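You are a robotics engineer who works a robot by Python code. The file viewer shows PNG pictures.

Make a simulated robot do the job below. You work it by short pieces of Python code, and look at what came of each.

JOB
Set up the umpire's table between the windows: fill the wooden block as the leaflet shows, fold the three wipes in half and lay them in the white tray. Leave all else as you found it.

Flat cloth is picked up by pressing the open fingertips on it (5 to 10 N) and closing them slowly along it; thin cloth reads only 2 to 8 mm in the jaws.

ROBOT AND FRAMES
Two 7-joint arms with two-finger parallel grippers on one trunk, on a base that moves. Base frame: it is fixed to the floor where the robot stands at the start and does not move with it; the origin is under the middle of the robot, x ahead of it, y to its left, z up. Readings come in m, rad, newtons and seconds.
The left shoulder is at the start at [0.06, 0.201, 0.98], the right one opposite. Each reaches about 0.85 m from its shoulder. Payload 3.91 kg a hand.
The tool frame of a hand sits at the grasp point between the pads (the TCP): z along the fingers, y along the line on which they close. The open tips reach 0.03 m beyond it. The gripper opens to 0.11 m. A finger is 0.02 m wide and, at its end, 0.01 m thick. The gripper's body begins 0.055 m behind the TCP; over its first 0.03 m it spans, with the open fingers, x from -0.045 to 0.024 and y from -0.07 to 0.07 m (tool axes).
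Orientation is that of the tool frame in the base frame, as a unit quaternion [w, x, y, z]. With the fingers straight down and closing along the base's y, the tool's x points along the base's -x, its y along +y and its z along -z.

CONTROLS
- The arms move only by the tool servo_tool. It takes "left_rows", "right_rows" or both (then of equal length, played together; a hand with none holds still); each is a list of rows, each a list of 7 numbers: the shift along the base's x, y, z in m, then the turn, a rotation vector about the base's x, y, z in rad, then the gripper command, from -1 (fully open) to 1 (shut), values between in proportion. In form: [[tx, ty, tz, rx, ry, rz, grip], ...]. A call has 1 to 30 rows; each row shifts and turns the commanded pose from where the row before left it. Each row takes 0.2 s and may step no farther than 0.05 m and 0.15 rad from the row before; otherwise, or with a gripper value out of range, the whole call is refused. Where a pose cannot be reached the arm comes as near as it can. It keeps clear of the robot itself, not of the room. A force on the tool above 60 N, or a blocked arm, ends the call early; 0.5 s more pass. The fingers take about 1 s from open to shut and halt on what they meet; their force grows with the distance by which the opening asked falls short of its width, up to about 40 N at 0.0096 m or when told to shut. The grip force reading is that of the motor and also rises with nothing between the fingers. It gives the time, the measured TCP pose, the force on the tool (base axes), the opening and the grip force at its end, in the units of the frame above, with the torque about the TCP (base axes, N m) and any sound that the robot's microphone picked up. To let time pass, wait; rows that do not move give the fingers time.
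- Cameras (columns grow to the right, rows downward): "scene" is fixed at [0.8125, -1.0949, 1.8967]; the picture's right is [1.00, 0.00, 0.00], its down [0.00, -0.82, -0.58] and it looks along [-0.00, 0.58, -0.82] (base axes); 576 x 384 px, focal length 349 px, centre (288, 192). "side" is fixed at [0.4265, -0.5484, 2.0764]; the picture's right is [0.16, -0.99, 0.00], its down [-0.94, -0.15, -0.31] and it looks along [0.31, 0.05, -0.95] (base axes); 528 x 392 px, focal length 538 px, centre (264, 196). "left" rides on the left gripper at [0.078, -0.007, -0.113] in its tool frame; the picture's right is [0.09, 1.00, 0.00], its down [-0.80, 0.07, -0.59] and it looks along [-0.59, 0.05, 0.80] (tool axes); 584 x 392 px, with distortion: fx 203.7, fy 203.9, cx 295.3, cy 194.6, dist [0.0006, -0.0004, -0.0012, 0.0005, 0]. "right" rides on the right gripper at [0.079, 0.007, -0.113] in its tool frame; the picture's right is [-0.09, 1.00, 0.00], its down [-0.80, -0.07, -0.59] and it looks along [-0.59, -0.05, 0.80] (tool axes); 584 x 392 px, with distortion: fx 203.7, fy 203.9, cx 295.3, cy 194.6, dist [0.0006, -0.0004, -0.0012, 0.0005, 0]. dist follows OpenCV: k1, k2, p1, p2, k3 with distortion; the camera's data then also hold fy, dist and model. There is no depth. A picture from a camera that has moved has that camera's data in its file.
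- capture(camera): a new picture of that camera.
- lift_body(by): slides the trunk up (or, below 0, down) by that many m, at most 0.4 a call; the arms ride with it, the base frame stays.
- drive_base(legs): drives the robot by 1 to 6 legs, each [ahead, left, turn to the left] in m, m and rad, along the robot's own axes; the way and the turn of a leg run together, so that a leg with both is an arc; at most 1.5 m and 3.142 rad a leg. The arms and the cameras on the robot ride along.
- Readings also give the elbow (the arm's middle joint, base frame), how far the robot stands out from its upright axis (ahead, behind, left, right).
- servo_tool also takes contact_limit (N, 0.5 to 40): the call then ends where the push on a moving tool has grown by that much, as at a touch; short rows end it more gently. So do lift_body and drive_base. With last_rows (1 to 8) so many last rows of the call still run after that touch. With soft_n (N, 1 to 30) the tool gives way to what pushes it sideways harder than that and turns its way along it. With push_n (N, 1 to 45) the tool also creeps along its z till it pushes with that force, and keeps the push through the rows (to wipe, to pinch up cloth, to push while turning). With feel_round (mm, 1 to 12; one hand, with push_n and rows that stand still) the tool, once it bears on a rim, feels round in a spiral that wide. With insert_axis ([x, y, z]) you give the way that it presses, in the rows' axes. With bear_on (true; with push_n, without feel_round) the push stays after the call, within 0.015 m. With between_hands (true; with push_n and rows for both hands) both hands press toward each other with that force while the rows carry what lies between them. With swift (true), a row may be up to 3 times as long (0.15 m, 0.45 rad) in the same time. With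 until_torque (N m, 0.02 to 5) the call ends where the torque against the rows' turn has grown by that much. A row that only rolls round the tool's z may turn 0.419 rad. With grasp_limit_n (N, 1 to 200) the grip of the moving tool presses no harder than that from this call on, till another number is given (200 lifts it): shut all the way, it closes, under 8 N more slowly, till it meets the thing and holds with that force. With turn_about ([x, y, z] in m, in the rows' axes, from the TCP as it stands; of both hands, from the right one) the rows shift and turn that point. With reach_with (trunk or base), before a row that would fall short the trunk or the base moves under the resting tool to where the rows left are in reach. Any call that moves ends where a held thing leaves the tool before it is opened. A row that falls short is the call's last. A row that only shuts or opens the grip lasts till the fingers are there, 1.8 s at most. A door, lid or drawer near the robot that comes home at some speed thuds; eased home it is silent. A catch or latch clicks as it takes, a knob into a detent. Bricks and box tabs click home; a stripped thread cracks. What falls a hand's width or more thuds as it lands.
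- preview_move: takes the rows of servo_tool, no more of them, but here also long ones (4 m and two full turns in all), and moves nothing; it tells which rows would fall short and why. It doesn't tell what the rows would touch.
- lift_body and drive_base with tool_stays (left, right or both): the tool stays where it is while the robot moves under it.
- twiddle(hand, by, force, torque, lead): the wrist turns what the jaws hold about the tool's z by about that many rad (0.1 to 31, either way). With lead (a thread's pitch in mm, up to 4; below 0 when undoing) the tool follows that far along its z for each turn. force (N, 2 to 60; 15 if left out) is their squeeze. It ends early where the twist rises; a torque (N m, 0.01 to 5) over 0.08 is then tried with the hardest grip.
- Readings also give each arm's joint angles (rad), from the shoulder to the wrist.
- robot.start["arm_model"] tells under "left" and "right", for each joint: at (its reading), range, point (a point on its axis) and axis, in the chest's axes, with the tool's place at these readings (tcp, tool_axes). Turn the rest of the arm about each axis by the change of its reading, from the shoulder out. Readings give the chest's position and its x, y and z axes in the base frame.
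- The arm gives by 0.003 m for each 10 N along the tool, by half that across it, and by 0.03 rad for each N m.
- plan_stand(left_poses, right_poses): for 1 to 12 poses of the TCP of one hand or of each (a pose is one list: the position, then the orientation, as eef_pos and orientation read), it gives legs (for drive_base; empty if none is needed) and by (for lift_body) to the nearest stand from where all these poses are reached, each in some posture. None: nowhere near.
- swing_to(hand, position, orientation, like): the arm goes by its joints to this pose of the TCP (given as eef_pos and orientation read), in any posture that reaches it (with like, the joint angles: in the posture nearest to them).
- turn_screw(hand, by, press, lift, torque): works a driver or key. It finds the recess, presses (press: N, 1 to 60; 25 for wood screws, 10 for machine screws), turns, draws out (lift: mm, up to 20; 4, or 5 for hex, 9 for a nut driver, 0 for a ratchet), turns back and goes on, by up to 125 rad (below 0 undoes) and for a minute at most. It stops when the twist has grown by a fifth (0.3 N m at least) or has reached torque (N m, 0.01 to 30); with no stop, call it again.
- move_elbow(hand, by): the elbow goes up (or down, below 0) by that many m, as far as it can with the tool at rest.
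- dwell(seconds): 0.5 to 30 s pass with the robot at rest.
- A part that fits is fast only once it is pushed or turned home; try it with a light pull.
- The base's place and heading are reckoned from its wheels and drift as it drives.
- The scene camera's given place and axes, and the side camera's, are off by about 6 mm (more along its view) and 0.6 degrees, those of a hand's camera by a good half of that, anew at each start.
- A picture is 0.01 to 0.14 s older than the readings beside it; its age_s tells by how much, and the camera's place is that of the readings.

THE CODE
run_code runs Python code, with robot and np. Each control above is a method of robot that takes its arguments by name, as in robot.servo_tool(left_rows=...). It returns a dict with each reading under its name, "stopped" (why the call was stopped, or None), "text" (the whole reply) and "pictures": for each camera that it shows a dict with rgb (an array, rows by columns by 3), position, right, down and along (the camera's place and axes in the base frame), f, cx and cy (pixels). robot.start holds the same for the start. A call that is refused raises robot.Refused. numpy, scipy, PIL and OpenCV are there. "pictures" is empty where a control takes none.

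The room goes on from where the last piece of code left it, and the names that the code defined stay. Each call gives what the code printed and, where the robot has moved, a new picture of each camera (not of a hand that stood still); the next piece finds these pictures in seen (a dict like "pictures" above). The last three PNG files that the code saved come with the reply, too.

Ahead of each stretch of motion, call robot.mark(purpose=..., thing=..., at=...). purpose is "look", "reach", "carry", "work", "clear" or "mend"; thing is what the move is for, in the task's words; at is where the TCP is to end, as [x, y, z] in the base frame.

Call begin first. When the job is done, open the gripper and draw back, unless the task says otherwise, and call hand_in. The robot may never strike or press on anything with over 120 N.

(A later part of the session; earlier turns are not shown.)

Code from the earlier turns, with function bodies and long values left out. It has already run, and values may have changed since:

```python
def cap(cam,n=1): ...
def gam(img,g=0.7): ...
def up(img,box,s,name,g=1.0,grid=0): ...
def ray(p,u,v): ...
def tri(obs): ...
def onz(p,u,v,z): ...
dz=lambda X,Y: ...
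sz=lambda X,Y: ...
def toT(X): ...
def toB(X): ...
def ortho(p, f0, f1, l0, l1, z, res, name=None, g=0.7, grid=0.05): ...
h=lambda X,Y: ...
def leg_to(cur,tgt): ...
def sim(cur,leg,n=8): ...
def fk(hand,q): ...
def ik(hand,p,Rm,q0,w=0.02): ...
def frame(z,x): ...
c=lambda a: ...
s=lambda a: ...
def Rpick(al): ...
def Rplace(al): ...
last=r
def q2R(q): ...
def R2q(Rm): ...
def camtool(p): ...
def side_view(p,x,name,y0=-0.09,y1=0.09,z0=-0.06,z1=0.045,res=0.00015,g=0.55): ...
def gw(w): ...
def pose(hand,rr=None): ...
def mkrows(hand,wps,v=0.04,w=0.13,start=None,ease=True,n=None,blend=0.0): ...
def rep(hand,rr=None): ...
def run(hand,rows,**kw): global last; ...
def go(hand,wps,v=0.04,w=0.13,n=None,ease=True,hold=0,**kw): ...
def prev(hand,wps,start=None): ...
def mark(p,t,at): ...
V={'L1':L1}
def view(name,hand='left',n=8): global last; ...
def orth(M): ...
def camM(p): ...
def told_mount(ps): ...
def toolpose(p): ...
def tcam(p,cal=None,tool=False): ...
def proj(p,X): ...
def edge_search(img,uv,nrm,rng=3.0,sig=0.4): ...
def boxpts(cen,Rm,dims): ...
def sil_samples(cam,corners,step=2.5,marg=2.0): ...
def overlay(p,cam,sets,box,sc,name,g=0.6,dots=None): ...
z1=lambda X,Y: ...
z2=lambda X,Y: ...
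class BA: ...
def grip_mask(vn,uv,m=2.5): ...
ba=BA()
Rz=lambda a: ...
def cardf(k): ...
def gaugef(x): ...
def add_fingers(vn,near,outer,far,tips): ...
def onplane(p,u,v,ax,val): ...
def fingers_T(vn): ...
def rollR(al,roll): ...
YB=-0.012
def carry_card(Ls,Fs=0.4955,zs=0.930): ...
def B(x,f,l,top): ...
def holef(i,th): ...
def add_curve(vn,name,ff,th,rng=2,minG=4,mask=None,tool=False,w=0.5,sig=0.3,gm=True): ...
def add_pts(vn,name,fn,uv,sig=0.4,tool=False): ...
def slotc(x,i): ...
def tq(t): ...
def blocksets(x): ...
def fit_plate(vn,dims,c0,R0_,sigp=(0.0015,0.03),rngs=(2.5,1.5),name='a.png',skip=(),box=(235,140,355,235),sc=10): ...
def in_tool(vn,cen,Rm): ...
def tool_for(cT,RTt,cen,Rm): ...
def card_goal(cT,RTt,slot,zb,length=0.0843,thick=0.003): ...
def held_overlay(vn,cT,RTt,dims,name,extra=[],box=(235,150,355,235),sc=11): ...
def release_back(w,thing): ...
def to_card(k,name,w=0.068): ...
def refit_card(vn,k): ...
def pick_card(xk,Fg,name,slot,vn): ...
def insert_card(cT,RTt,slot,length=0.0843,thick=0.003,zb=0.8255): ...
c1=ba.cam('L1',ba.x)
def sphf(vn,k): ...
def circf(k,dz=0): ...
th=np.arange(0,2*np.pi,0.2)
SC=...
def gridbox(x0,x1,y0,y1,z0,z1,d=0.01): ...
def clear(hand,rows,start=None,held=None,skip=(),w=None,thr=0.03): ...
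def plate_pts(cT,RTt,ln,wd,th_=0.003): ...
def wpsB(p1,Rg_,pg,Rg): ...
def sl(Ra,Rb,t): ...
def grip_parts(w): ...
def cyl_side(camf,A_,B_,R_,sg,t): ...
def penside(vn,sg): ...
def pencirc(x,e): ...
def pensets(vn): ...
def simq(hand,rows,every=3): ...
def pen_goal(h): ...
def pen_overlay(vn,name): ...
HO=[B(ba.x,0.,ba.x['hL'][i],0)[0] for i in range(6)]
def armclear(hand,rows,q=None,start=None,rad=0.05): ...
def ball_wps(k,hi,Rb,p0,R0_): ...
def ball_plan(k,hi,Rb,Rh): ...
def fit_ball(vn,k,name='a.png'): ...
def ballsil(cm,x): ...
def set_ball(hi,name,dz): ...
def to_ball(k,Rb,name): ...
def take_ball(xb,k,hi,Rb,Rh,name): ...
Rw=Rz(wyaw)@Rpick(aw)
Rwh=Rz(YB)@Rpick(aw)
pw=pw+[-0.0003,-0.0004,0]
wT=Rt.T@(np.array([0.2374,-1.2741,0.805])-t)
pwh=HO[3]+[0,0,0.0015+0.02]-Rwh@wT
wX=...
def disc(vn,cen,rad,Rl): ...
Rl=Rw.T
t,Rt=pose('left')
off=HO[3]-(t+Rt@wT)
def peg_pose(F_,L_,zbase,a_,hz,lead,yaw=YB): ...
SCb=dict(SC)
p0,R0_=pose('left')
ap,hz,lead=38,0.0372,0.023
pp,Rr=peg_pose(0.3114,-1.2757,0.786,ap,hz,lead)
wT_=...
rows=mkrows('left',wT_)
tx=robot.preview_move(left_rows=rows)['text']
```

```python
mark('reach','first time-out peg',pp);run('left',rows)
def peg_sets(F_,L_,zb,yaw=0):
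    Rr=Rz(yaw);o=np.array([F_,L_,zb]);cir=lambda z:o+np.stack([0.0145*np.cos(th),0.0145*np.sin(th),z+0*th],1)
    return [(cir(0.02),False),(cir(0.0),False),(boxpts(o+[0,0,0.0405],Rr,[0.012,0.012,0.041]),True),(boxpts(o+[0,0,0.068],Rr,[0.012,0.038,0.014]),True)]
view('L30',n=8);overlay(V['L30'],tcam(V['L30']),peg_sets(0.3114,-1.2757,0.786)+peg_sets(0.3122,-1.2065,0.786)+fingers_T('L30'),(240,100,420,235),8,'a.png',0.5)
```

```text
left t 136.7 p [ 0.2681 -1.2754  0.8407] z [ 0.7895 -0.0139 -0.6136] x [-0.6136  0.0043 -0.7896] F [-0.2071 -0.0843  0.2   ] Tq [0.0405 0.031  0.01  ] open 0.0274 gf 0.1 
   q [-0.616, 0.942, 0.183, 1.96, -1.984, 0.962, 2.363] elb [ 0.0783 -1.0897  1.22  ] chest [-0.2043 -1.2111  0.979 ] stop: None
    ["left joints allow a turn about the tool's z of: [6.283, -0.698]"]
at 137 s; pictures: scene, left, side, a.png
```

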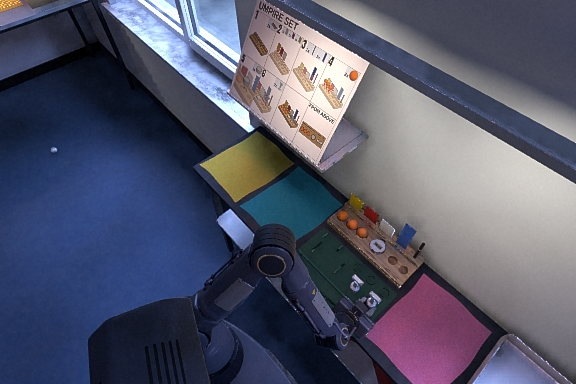

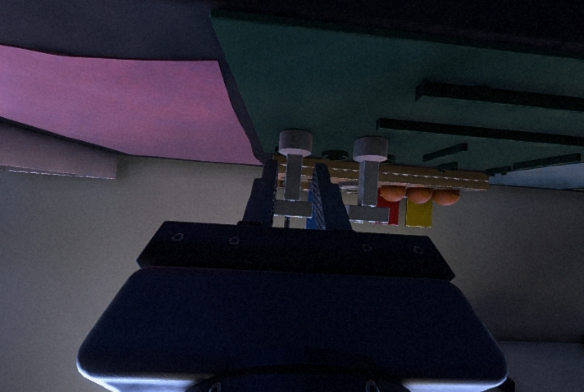

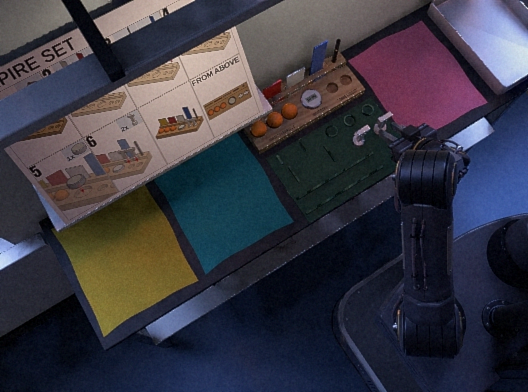

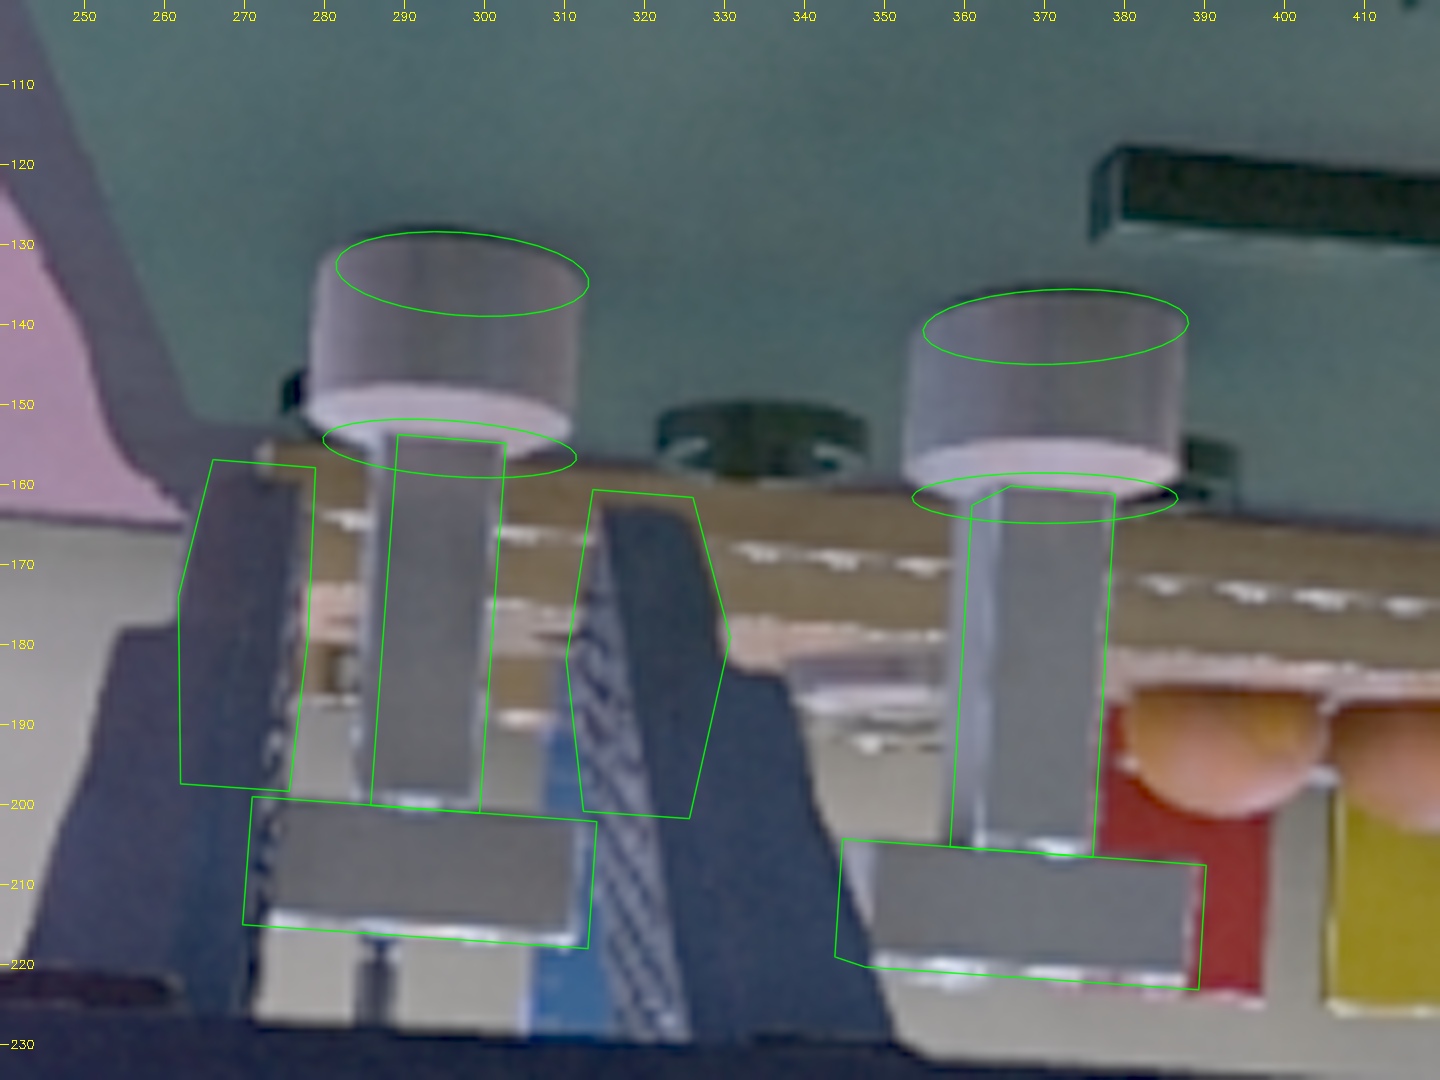

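```python
for vn in('L21','L24','L26','L30'): ba.par('dv_'+vn,np.zeros(6),[0.0005]*3+[0.001]*3)
ba.par('t1',[0.3122,-1.2072,0.802,0.015],[0.002,0.002,0.002,0.001]);ba.par('t2',[0.3114,-1.2765,0.802,0.015],[0.002,0.002,0.002,0.001])
for rg in(2,1.2):
    dots={}
    for k,vns in {'t1':('L1','L21','L8','L30'),'t2':('L1','L24','L25','L26','L8','L30')}.items():
        for vn in vns:
            cm=ba.cam(vn,ba.x);dd=cm['position'][:2]-ba.x[k][:2];a0=np.arctan2(dd[1],dd[0])
            dots[vn]=dots.get(vn,[])+add_curve(vn,k,circf(k),a0+np.linspace(-1.9,1.9,24),rg,minG=4,w=0.4)
    ba.solve(free=['t1','t2','dv_L21','dv_L24','dv_L25','dv_L26','dv_L30'],verbose=False)
print(ba.x['t1'],ba.x['t2'],ba.x['dv_L30'])
cs=[(circf(k)(th)(ba.x),False) for k in('t1','t2')]
overlay(V['L1'],c1,cs,(205,95,305,145),10,'a.png',dots=dots['L1']);overlay(V['L25'],ba.cam('L25',ba.x),cs,(335,90,415,160),10,'b.png',dots=dots['L25'])
```

```text
[ 0.3123 -1.2065  0.802   0.0149] [ 0.3113 -1.2763  0.802   0.0149] [-0.0002  0.0006 -0.0006  0.0001  0.0001  0.0001]
at 137 s; pictures: a.png, b.png
```

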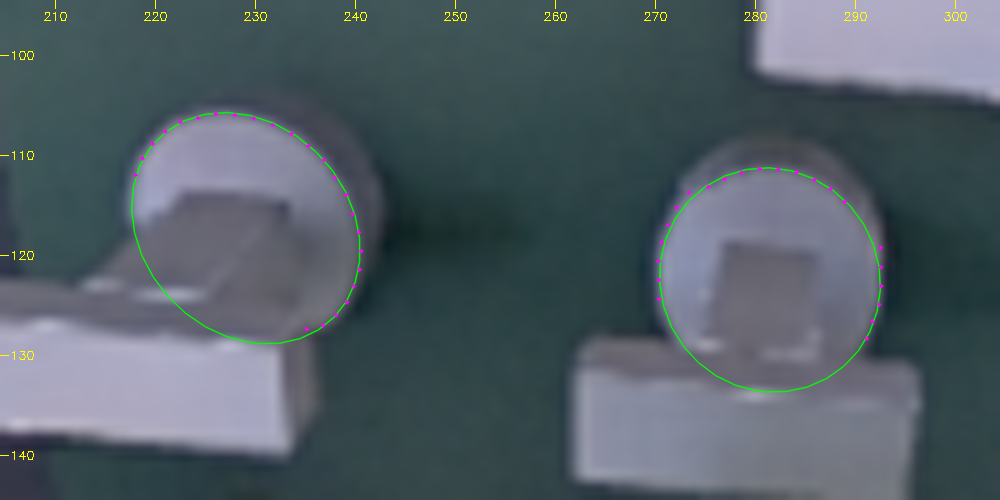

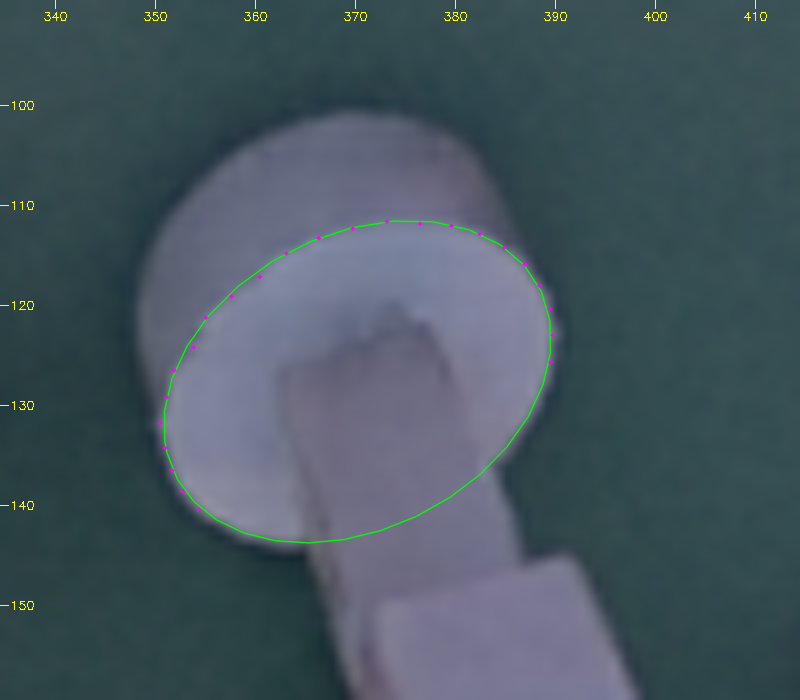

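```python
hz=0.0352
def take_peg(Fp,Lp,hi,name,vn):
    pp,Rr=peg_pose(Fp,Lp,0.7866,ap,hz,lead)
    go('left',[(pp,Rr,gw(0.023))],v=0.009)
    run('left',[[0,0,0,0,0,0,1.0]],grasp_limit_n=20)
    assert 0.010<last['left_opening']<0.016
    view(vn,n=2);t,Rt=toolpose(V[vn]);fT=Rt.T@(np.array([Fp,t[1]+Rt[1,2]/Rt[0,2]*(Fp-t[0]),0.7866])-t);fT[1]=0;Rl=Rt.T;print(fT)
    pg=HO[hi]+[0,-0.0007,0.0055]-Rt@fT
    w=[(t+[0,0,0.02],Rt,None,0.015),([0.36,t[1]*0.6+pg[1]*0.4,pg[2]+0.018],Rt,None),(pg+[-0.012,0,0.012],Rt,None),(pg,Rt,None,0.01)]
    mark('carry',name,pg-[0,0,0.018]);go('left',w,v=0.035)
    return fT,Rl
def peg_view(vn,fT,Rl):
    view(vn,n=8);ba.par('dv_'+vn,np.zeros(6),[0.0008]*3+[0.002]*3)
    sets=[(holef(i,th)(ba.x),False) for i in range(3,6)]+[(disc(vn,fT,0.015,Rl),False),(disc(vn,fT+Rl[:,2]*0.016,0.015,Rl),False)]
    overlay(V[vn],tcam(V[vn]),sets,(245,110,385,200),11,'a.png',0.5);up(V[vn],(245,110,385,200),11,'b.png',0.5,10)
    t,Rt=toolpose(V[vn]);print('foot',t+Rt@fT)
fT,Rl=take_peg(0.3115,-1.2769,5,'first time-out peg','L31')
peg_view('L32',fT,Rl);print(HO[5])
```

```text
left t 137.9 p [ 0.2937 -1.2761  0.8355] z [ 0.7873 -0.0112 -0.6164] x [-0.6164  0.0064 -0.7874] F [-0.2071 -0.0843  0.    ] Tq [0.0339 0.0235 0.    ] open 0.0244 gf 0.2 
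   q [-0.585, 0.972, 0.164, 1.887, -1.993, 0.92, 2.314] elb [ 0.0881 -1.0891  1.211 ] chest [-0.2041 -1.2111  0.979 ] stop: None
    ["left joints allow a turn about the tool's z of: [6.283, -1.571]"]
left t 139.2 p [ 0.294  -1.2767  0.8359] z [ 0.7836 -0.0082 -0.6212] x [-0.6212  0.0094 -0.7836] F [-0.132  -0.1503  0.2   ] Tq [0.0462 0.0526 0.01  ] open 0.0131 gf 19.5 
   q [-0.585, 0.97, 0.166, 1.881, -1.983, 0.916, 2.3] elb [ 0.0867 -1.0892  1.211 ] chest [-0.2042 -1.2112  0.979 ] stop: None
    ["left joints allow a turn about the tool's z of: [6.283, -1.571]"]
[0.0278 0.     0.0443]
left t 141.4 p [ 0.4518 -1.2783  0.863 ] z [ 0.7877 -0.0064 -0.6161] x [-0.616   0.0109 -0.7877] F [-0.198  -0.2254 -0.1   ] Tq [0.0396 0.0451 0.01  ] open 0.0131 gf 19.7 
   q [-0.449, 1.094, 0.133, 1.344, -1.756, 0.696, 1.77] elb [ 0.1258 -1.0795  1.169 ] chest [-0.2038 -1.2112  0.979 ] stop: None
    ["left joints allow a turn about the tool's z of: [4.712, -1.222]"]
foot [ 0.4696 -1.2782  0.8138]
[ 0.4696 -1.2777  0.8083]
at 141 s; pictures: scene, left, side, a.png, b.png
```

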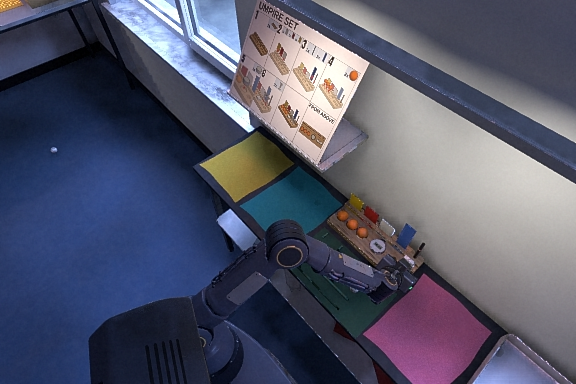

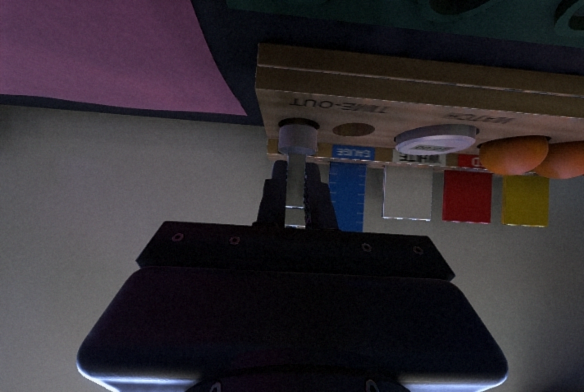

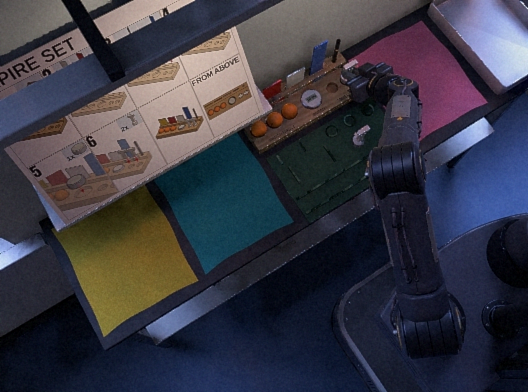

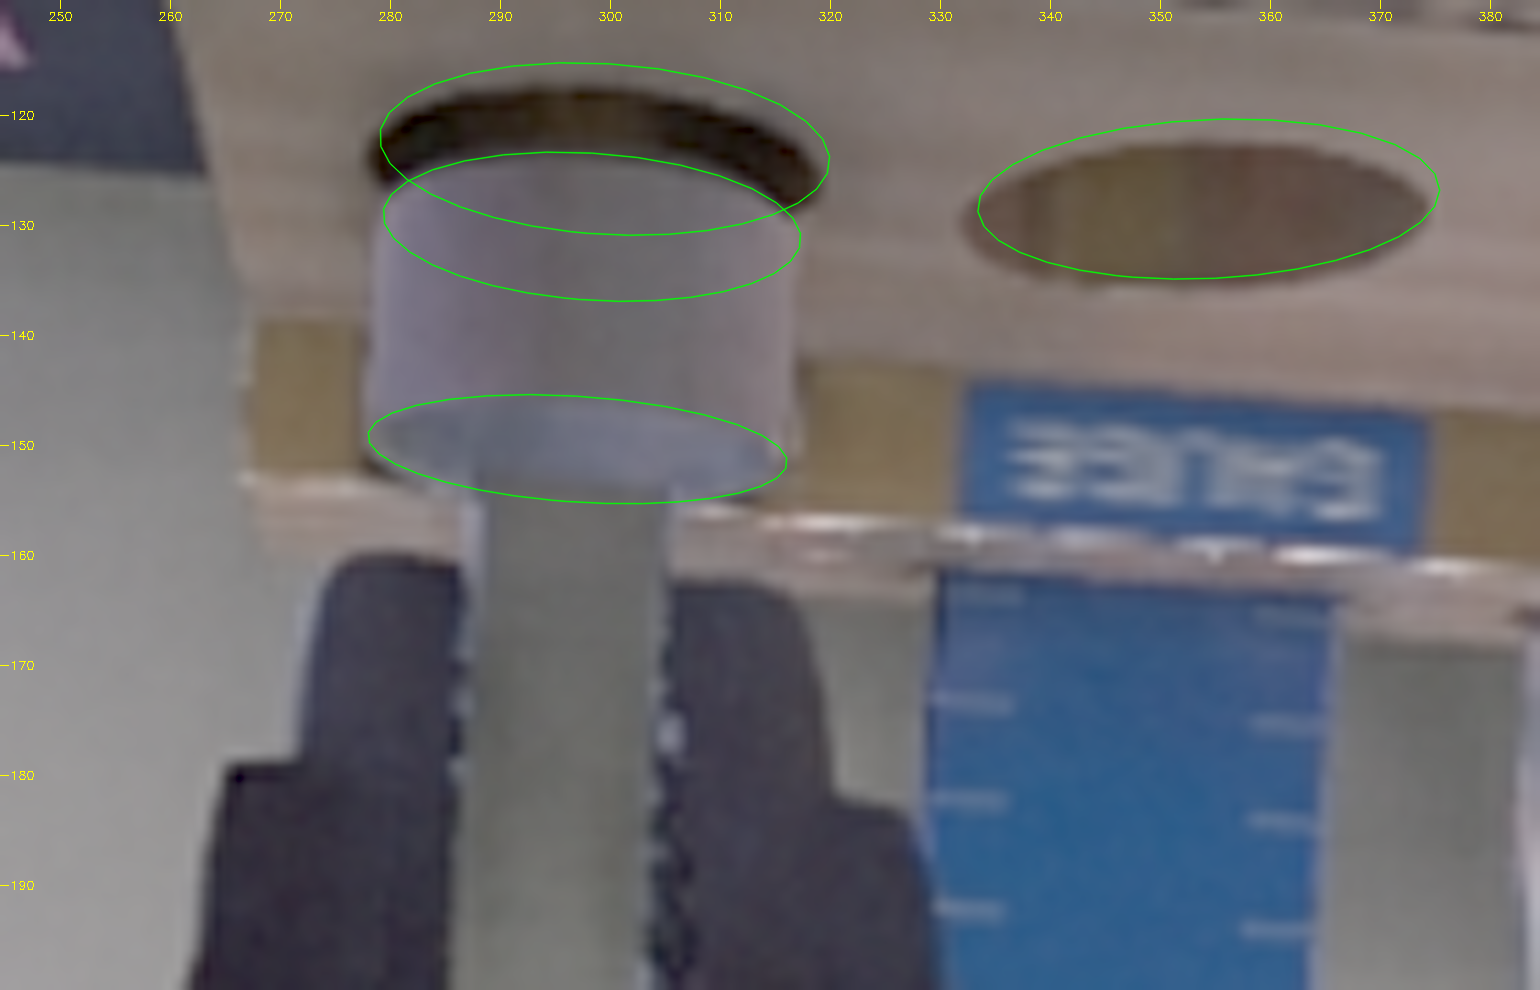

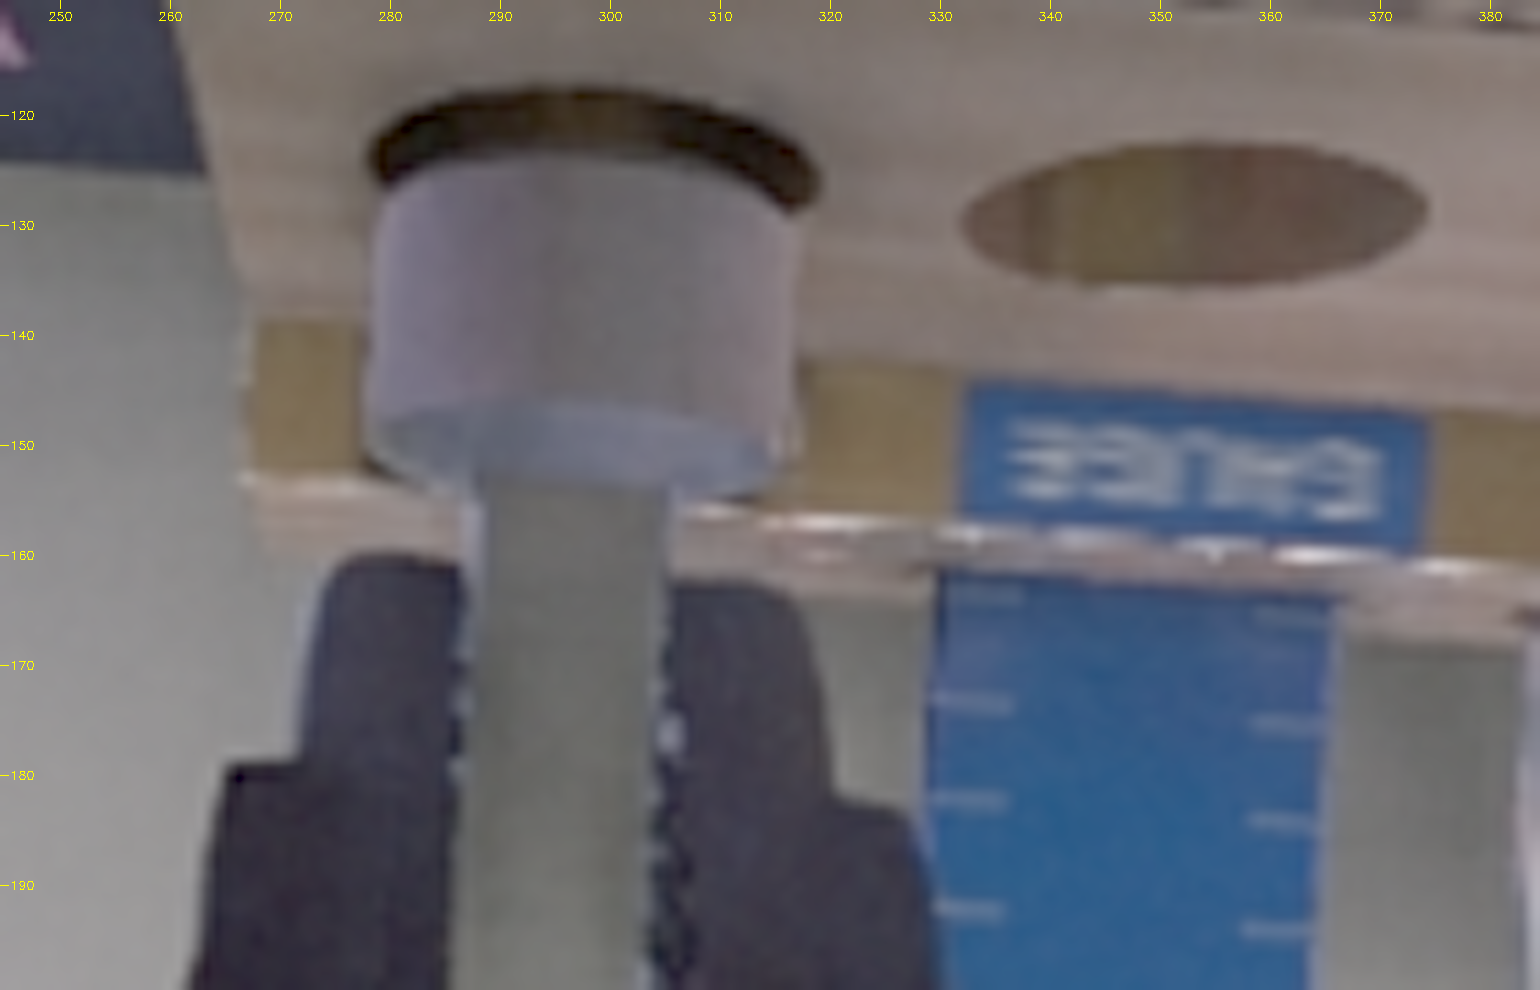

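```python
run('left',[[0,0,-0.003,0,0,0,1.0]]*8,contact_limit=2.5)
t,Rt=pose('left');print('foot',t+Rt@fT)
```

```text
left t 143.3 p [ 0.4513 -1.2786  0.8476] z [ 0.7891 -0.0053 -0.6142] x [-0.6142  0.0114 -0.7891] F [-0.2163  0.0569  0.3   ] Tq [ 0.0462  0.0526 -0.01  ] open 0.0131 gf 19.2 
   q [-0.447, 1.122, 0.119, 1.346, -1.794, 0.688, 1.819] elb [ 0.1289 -1.0836  1.162 ] chest [-0.2038 -1.2111  0.9789] stop: stopped in row 7 (left hand): the force on the tool changed by as much as was asked; the commanded pose now lies on the row's line, as far along as the tool got
    ["left joints allow a turn about the tool's z of: [4.712, -1.222]", "stopped in row 7 (left hand): the force on the tool changed by as much as was asked; the commanded pose now lies on the row's line, as far along as the tool got"]
foot [ 0.4692 -1.2785  0.7984]
at 143 s; pictures: scene, left, side
```

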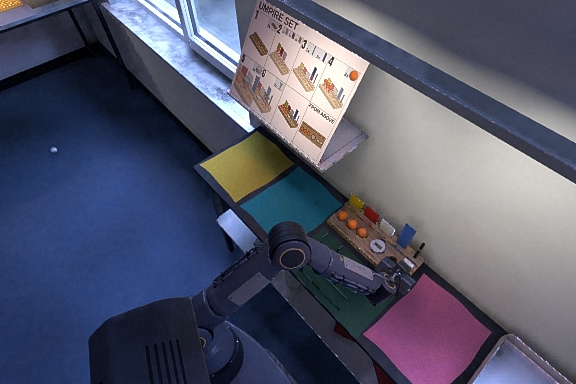

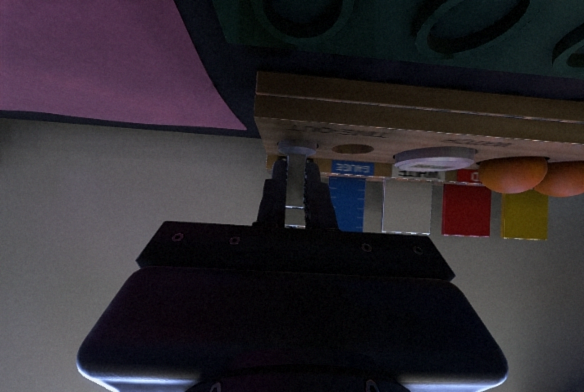

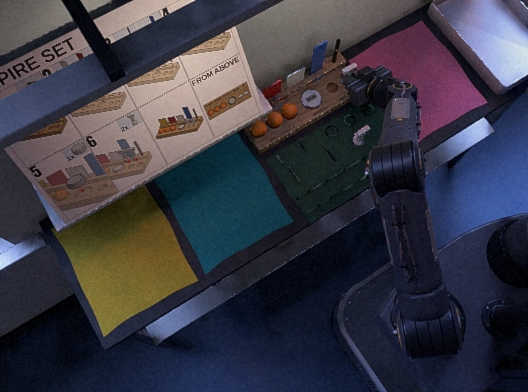

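```python
for k in('T2','T2s','T2b'): SC.pop(k)
SC['P2']=(0.463,0.477,-1.298,-1.259,0.857,0.872);SC['P2s']=(0.463,0.477,-1.2855,-1.2715,0.8,0.86)
p0,R0_=pose('left');mark('clear','first time-out peg',p0+[-0.03,0,0.004]);run('left',[[0,0,0,0,0,0,gw(0.024)]])
pp,Rr=peg_pose(0.3125,-1.2071,0.7866,ap,hz,lead)
w=[(p0+[-0.028,0,0.004],R0_,None,0.015),([0.37,-1.277,0.885],Rr,gw(0.028)),([0.275,-1.268,0.88],Rr,None),([0.25,-1.222,0.85],Rr,None),(pp+[-0.027,0,0.002],Rr,None,0.02)]
rows=mkrows('left',w,v=0.035);clear('left',rows);tx=robot.preview_move(left_rows=rows)['text'];print(tx);assert 'every row' in tx
```

```text
left t 143.8 p [ 0.4514 -1.2789  0.8477] z [ 0.7881 -0.0047 -0.6156] x [-0.6155  0.0117 -0.7881] F [-0.2071 -0.0843  0.    ] Tq [0.0348 0.0093 0.    ] open 0.0241 gf 0.1 
   q [-0.449, 1.122, 0.119, 1.342, -1.791, 0.689, 1.813] elb [ 0.1296 -1.0843  1.162 ] chest [-0.2038 -1.2111  0.979 ] stop: None
    ["left joints allow a turn about the tool's z of: [4.712, -1.222]"]
11 rows; fing-P2s 4mm@0, fing-P2 6mm@0, fing-T1 10mm@7, fing-T1s 11mm@10, fing-T1b 13mm@10, fing-block 13mm@0, cam-T1 21mm@1, body-T1 24mm@3, fing-table 27mm@10
every row is in reach
at 144 s; pictures: scene, left, side
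```

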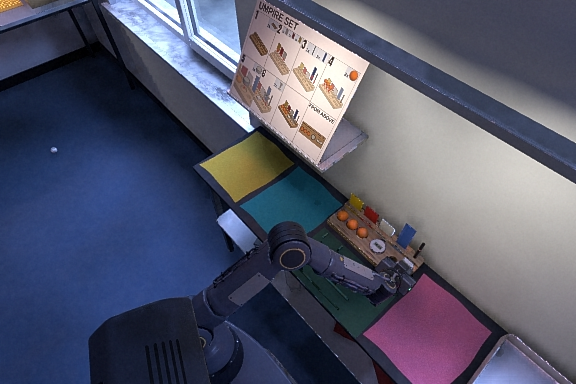

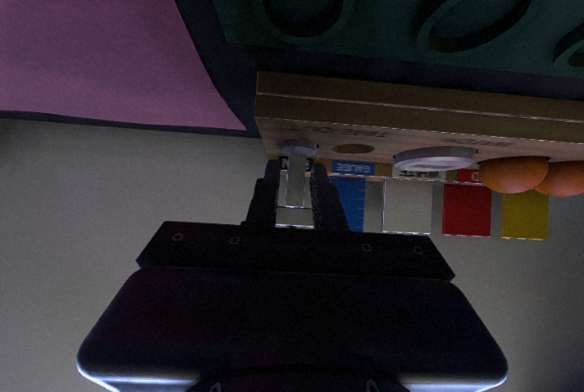

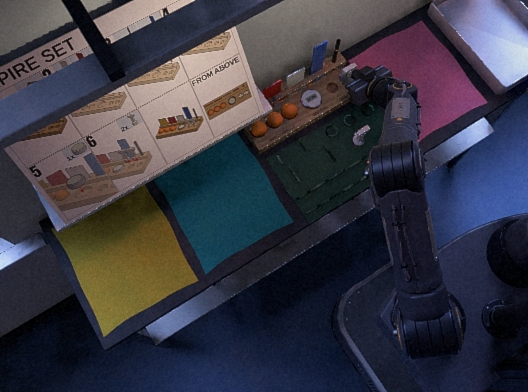

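```python
w[2]=([0.27,-1.272,0.88],Rr,None);w[3]=([0.245,-1.225,0.85],Rr,None)
rows=mkrows('left',w,v=0.035);clear('left',rows)
pg=HO[4]+[0,-0.0008,0.0055]-Rr@fT
clear('left',mkrows('left',[(pg,Rr,None),(pg-[0,0,0.016],Rr,None)],start=(pg+[-0.04,0,0.018],Rr),v=0.005),start=(pg+[-0.04,0,0.018],Rr),w=0.014,skip=('T1','T1s','T1b'))
mark('reach','second time-out peg',pp);run('left',rows)
view('L33',n=6);overlay(V['L33'],tcam(V['L33']),peg_sets(0.3125,-1.2071,0.7866)+fingers_T('L33'),(240,110,360,235),7,'c.png',0.5)
```

```text
11 rows; fing-P2s 4mm@0, fing-P2 6mm@0, fing-T1s 11mm@10, fing-T1b 13mm@10, fing-block 13mm@0, fing-T1 14mm@7, cam-T1 21mm@1, body-T1 24mm@3, fing-table 27mm@10
13 rows; fing-P2 3mm@9, fing-block 12mm@12, fing-P2s 15mm@11, fing-watchP 24mm@12
left t 146.5 p [ 0.2671 -1.2063  0.8381] z [ 0.7868 -0.0083 -0.6172] x [-0.6171  0.0107 -0.7868] F [-0.198  -0.2254  0.2   ] Tq [0.0462 0.0526 0.02  ] open 0.0281 gf 0.0 
   q [-0.506, 0.838, 0.127, 2.128, -2.154, 0.915, 2.456] elb [ 0.0748 -1.0467  1.234 ] chest [-0.2043 -1.211   0.979 ] stop: None
    ["left joints allow a turn about the tool's z of: [6.283, -1.745]"]
at 146 s; pictures: scene, left, side, c.png
```

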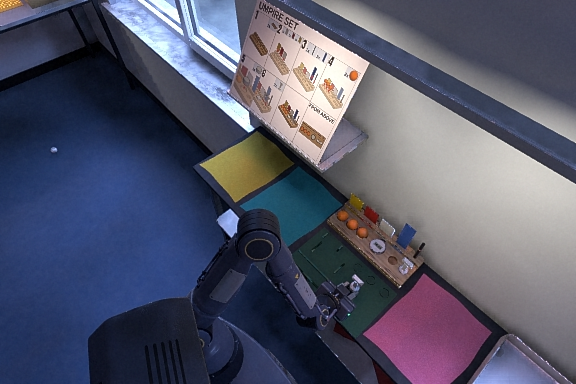

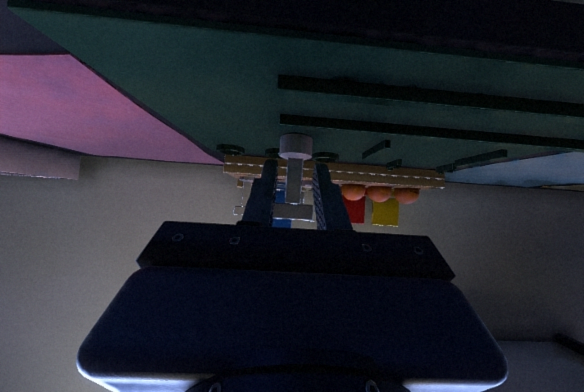

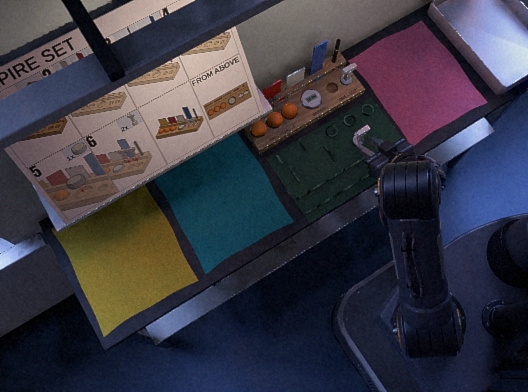

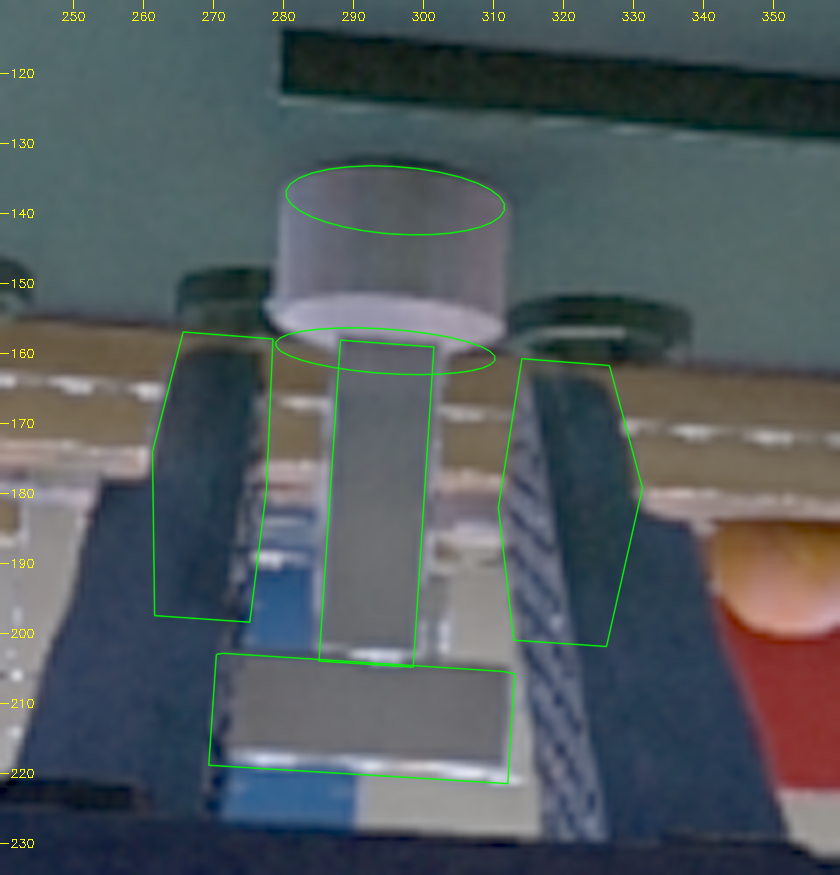

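```python
fT,Rl=take_peg(0.3125,-1.2071,4,'second time-out peg','L34')
peg_view('L35',fT,Rl);print(HO[4])
```

```text
left t 148.0 p [ 0.2949 -1.2063  0.8363] z [ 0.7893 -0.0099 -0.614 ] x [-0.6139  0.0063 -0.7893] F [-0.132  -0.1503  0.3   ] Tq [0.0462 0.0526 0.    ] open 0.0221 gf 0.1 
   q [-0.471, 0.859, 0.112, 2.049, -2.173, 0.867, 2.414] elb [ 0.0831 -1.0433  1.226 ] chest [-0.2042 -1.2109  0.979 ] stop: None
    ["left joints allow a turn about the tool's z of: [6.283, -1.745]"]
left t 149.0 p [ 0.2951 -1.2064  0.8357] z [ 0.7903 -0.0105 -0.6126] x [-0.6126  0.0059 -0.7904] F [-0.1594  0.2731  0.2   ] Tq [ 0.0471  0.0385 -0.01  ] open 0.0131 gf 18.4 
   q [-0.471, 0.862, 0.112, 2.049, -2.175, 0.871, 2.416] elb [ 0.0838 -1.044   1.226 ] chest [-0.2042 -1.2109  0.979 ] stop: None
    ["left joints allow a turn about the tool's z of: [6.283, -1.745]"]
[0.0281 0.     0.0439]
left t 151.0 p [ 0.453  -1.2339  0.8626] z [ 0.7893 -0.0099 -0.614 ] x [-0.6139  0.0063 -0.7893] F [-0.0477 -0.3574  0.2   ] Tq [0.0585 0.0817 0.03  ] open 0.0131 gf 18.3 
   q [-0.407, 1.019, 0.07, 1.447, -1.829, 0.613, 1.85] elb [ 0.1193 -1.0566  1.185 ] chest [-0.2038 -1.211   0.979 ] stop: None
    ["left joints allow a turn about the tool's z of: [4.887, -1.222]"]
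foot [ 0.4704 -1.2341  0.8135]
[ 0.4702 -1.2337  0.8083]
at 151 s; pictures: scene, left, side, a.png, b.png
```

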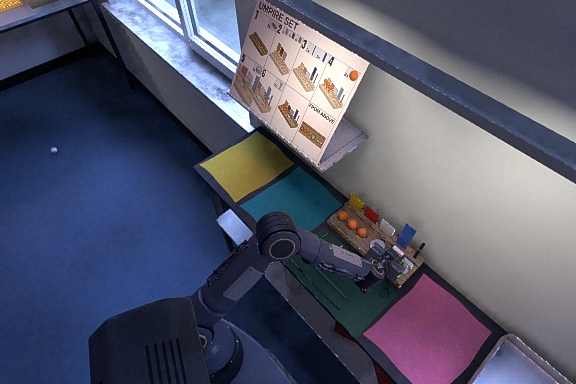

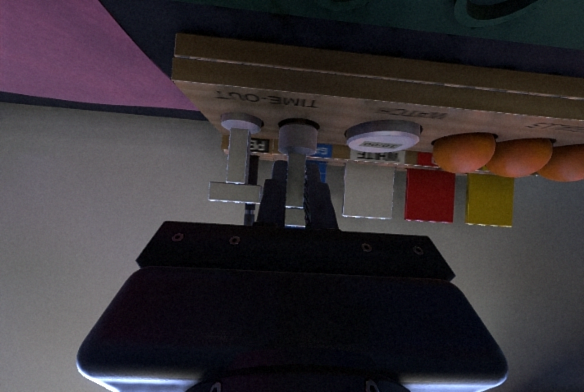

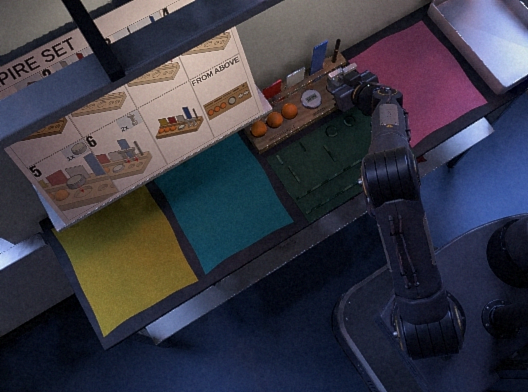

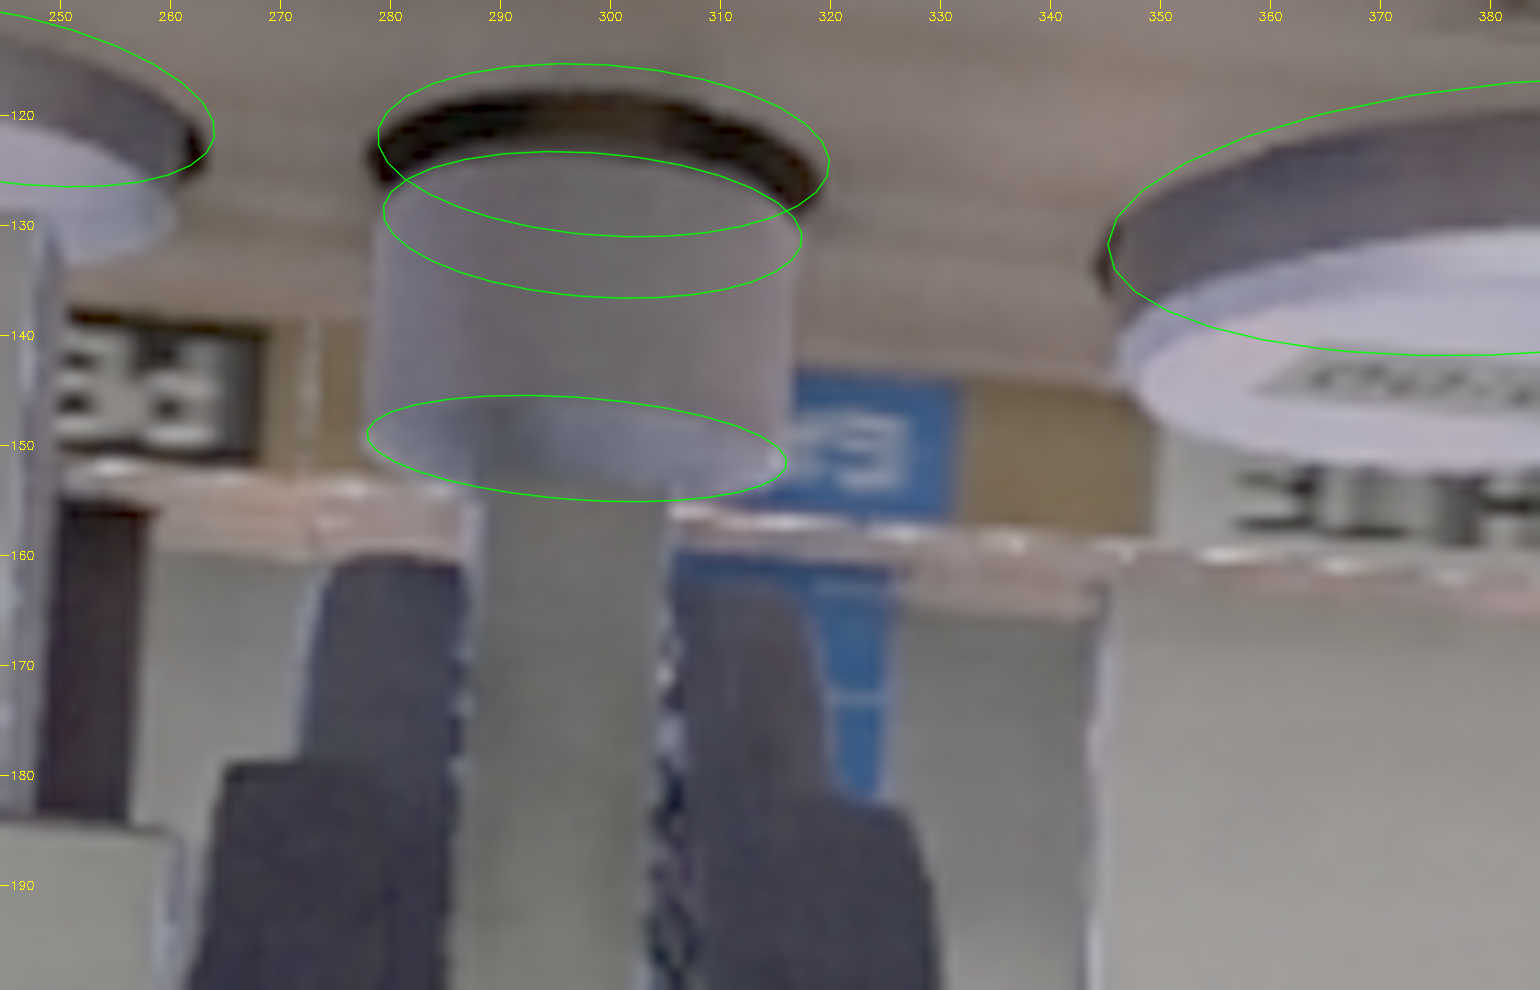

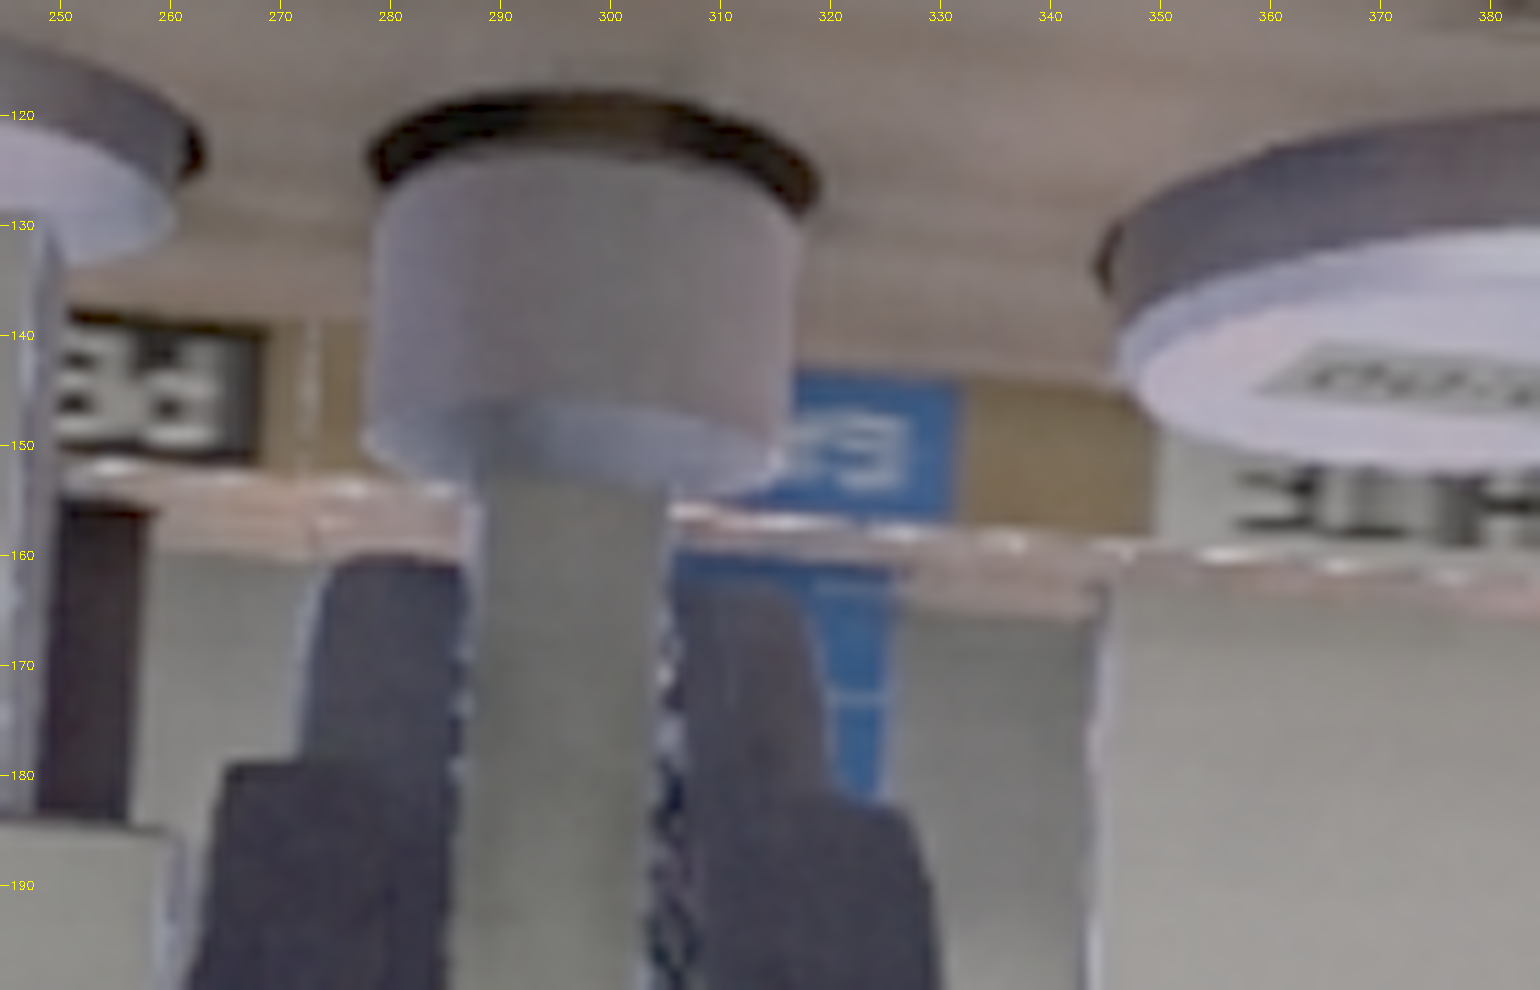

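```python
run('left',[[*map(float,toB([0,-0.0003,-0.003])),0,0,0,1.0]]+[[0,0,-0.003,0,0,0,1.0]]*7,contact_limit=2.5)
t,Rt=pose('left');print('foot',t+Rt@fT)
assert (t+Rt@fT)[2]<0.801
mark('clear','second time-out peg',t+[-0.03,0,0.004]);run('left',[[0,0,0,0,0,0,gw(0.021)]])
for k in('T1','T1s','T1b'): SC.pop(k)
SC['P1']=(0.463,0.477,-1.254,-1.215,0.857,0.872);SC['P1s']=(0.463,0.477,-1.2415,-1.2275,0.8,0.86)
D3=cap('side',8);S3=cap('scene',8);view('R2','right',8)
up(D3,(400,0,528,110),9,'a.png',0.8,10);up(S3,(455,320,576,384),10,'b.png',0.8,10);up(V['R2'],(150,130,340,235),7,'c.png',1.2,10)
```

```text
left t 153.0 p [ 0.4525 -1.2353  0.8476] z [ 0.7903 -0.0105 -0.6126] x [-0.6126  0.0059 -0.7904] F [-0.0751  0.066   0.2   ] Tq [0.0396 0.0451 0.01  ] open 0.0131 gf 18.0 
   q [-0.403, 1.049, 0.063, 1.445, -1.878, 0.613, 1.902] elb [ 0.1245 -1.0598  1.177 ] chest [-0.2039 -1.211   0.9789] stop: stopped in row 7 (left hand): the force on the tool changed by as much as was asked; the commanded pose now lies on the row's line, as far along as the tool got
    ["left joints allow a turn about the tool's z of: [5.061, -1.222]", "stopped in row 7 (left hand): the force on the tool changed by as much as was asked; the commanded pose now lies on the row's line, as far along as the tool got"]
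foot [ 0.4699 -1.2356  0.7985]
left t 153.8 p [ 0.4519 -1.2348  0.8477] z [ 0.7893 -0.0099 -0.614 ] x [-0.6139  0.0063 -0.7893] F [-0.066  -0.0751 -0.1   ] Tq [0.0405 0.031  0.01  ] open 0.0211 gf 0.0 
   q [-0.403, 1.047, 0.063, 1.449, -1.876, 0.613, 1.902] elb [ 0.1245 -1.0598  1.177 ] chest [-0.2039 -1.211   0.979 ] stop: None
    ["left joints allow a turn about the tool's z of: [5.061, -1.222]"]
at 154 s; pictures: scene, left, side, a.png, b.png, c.png
```

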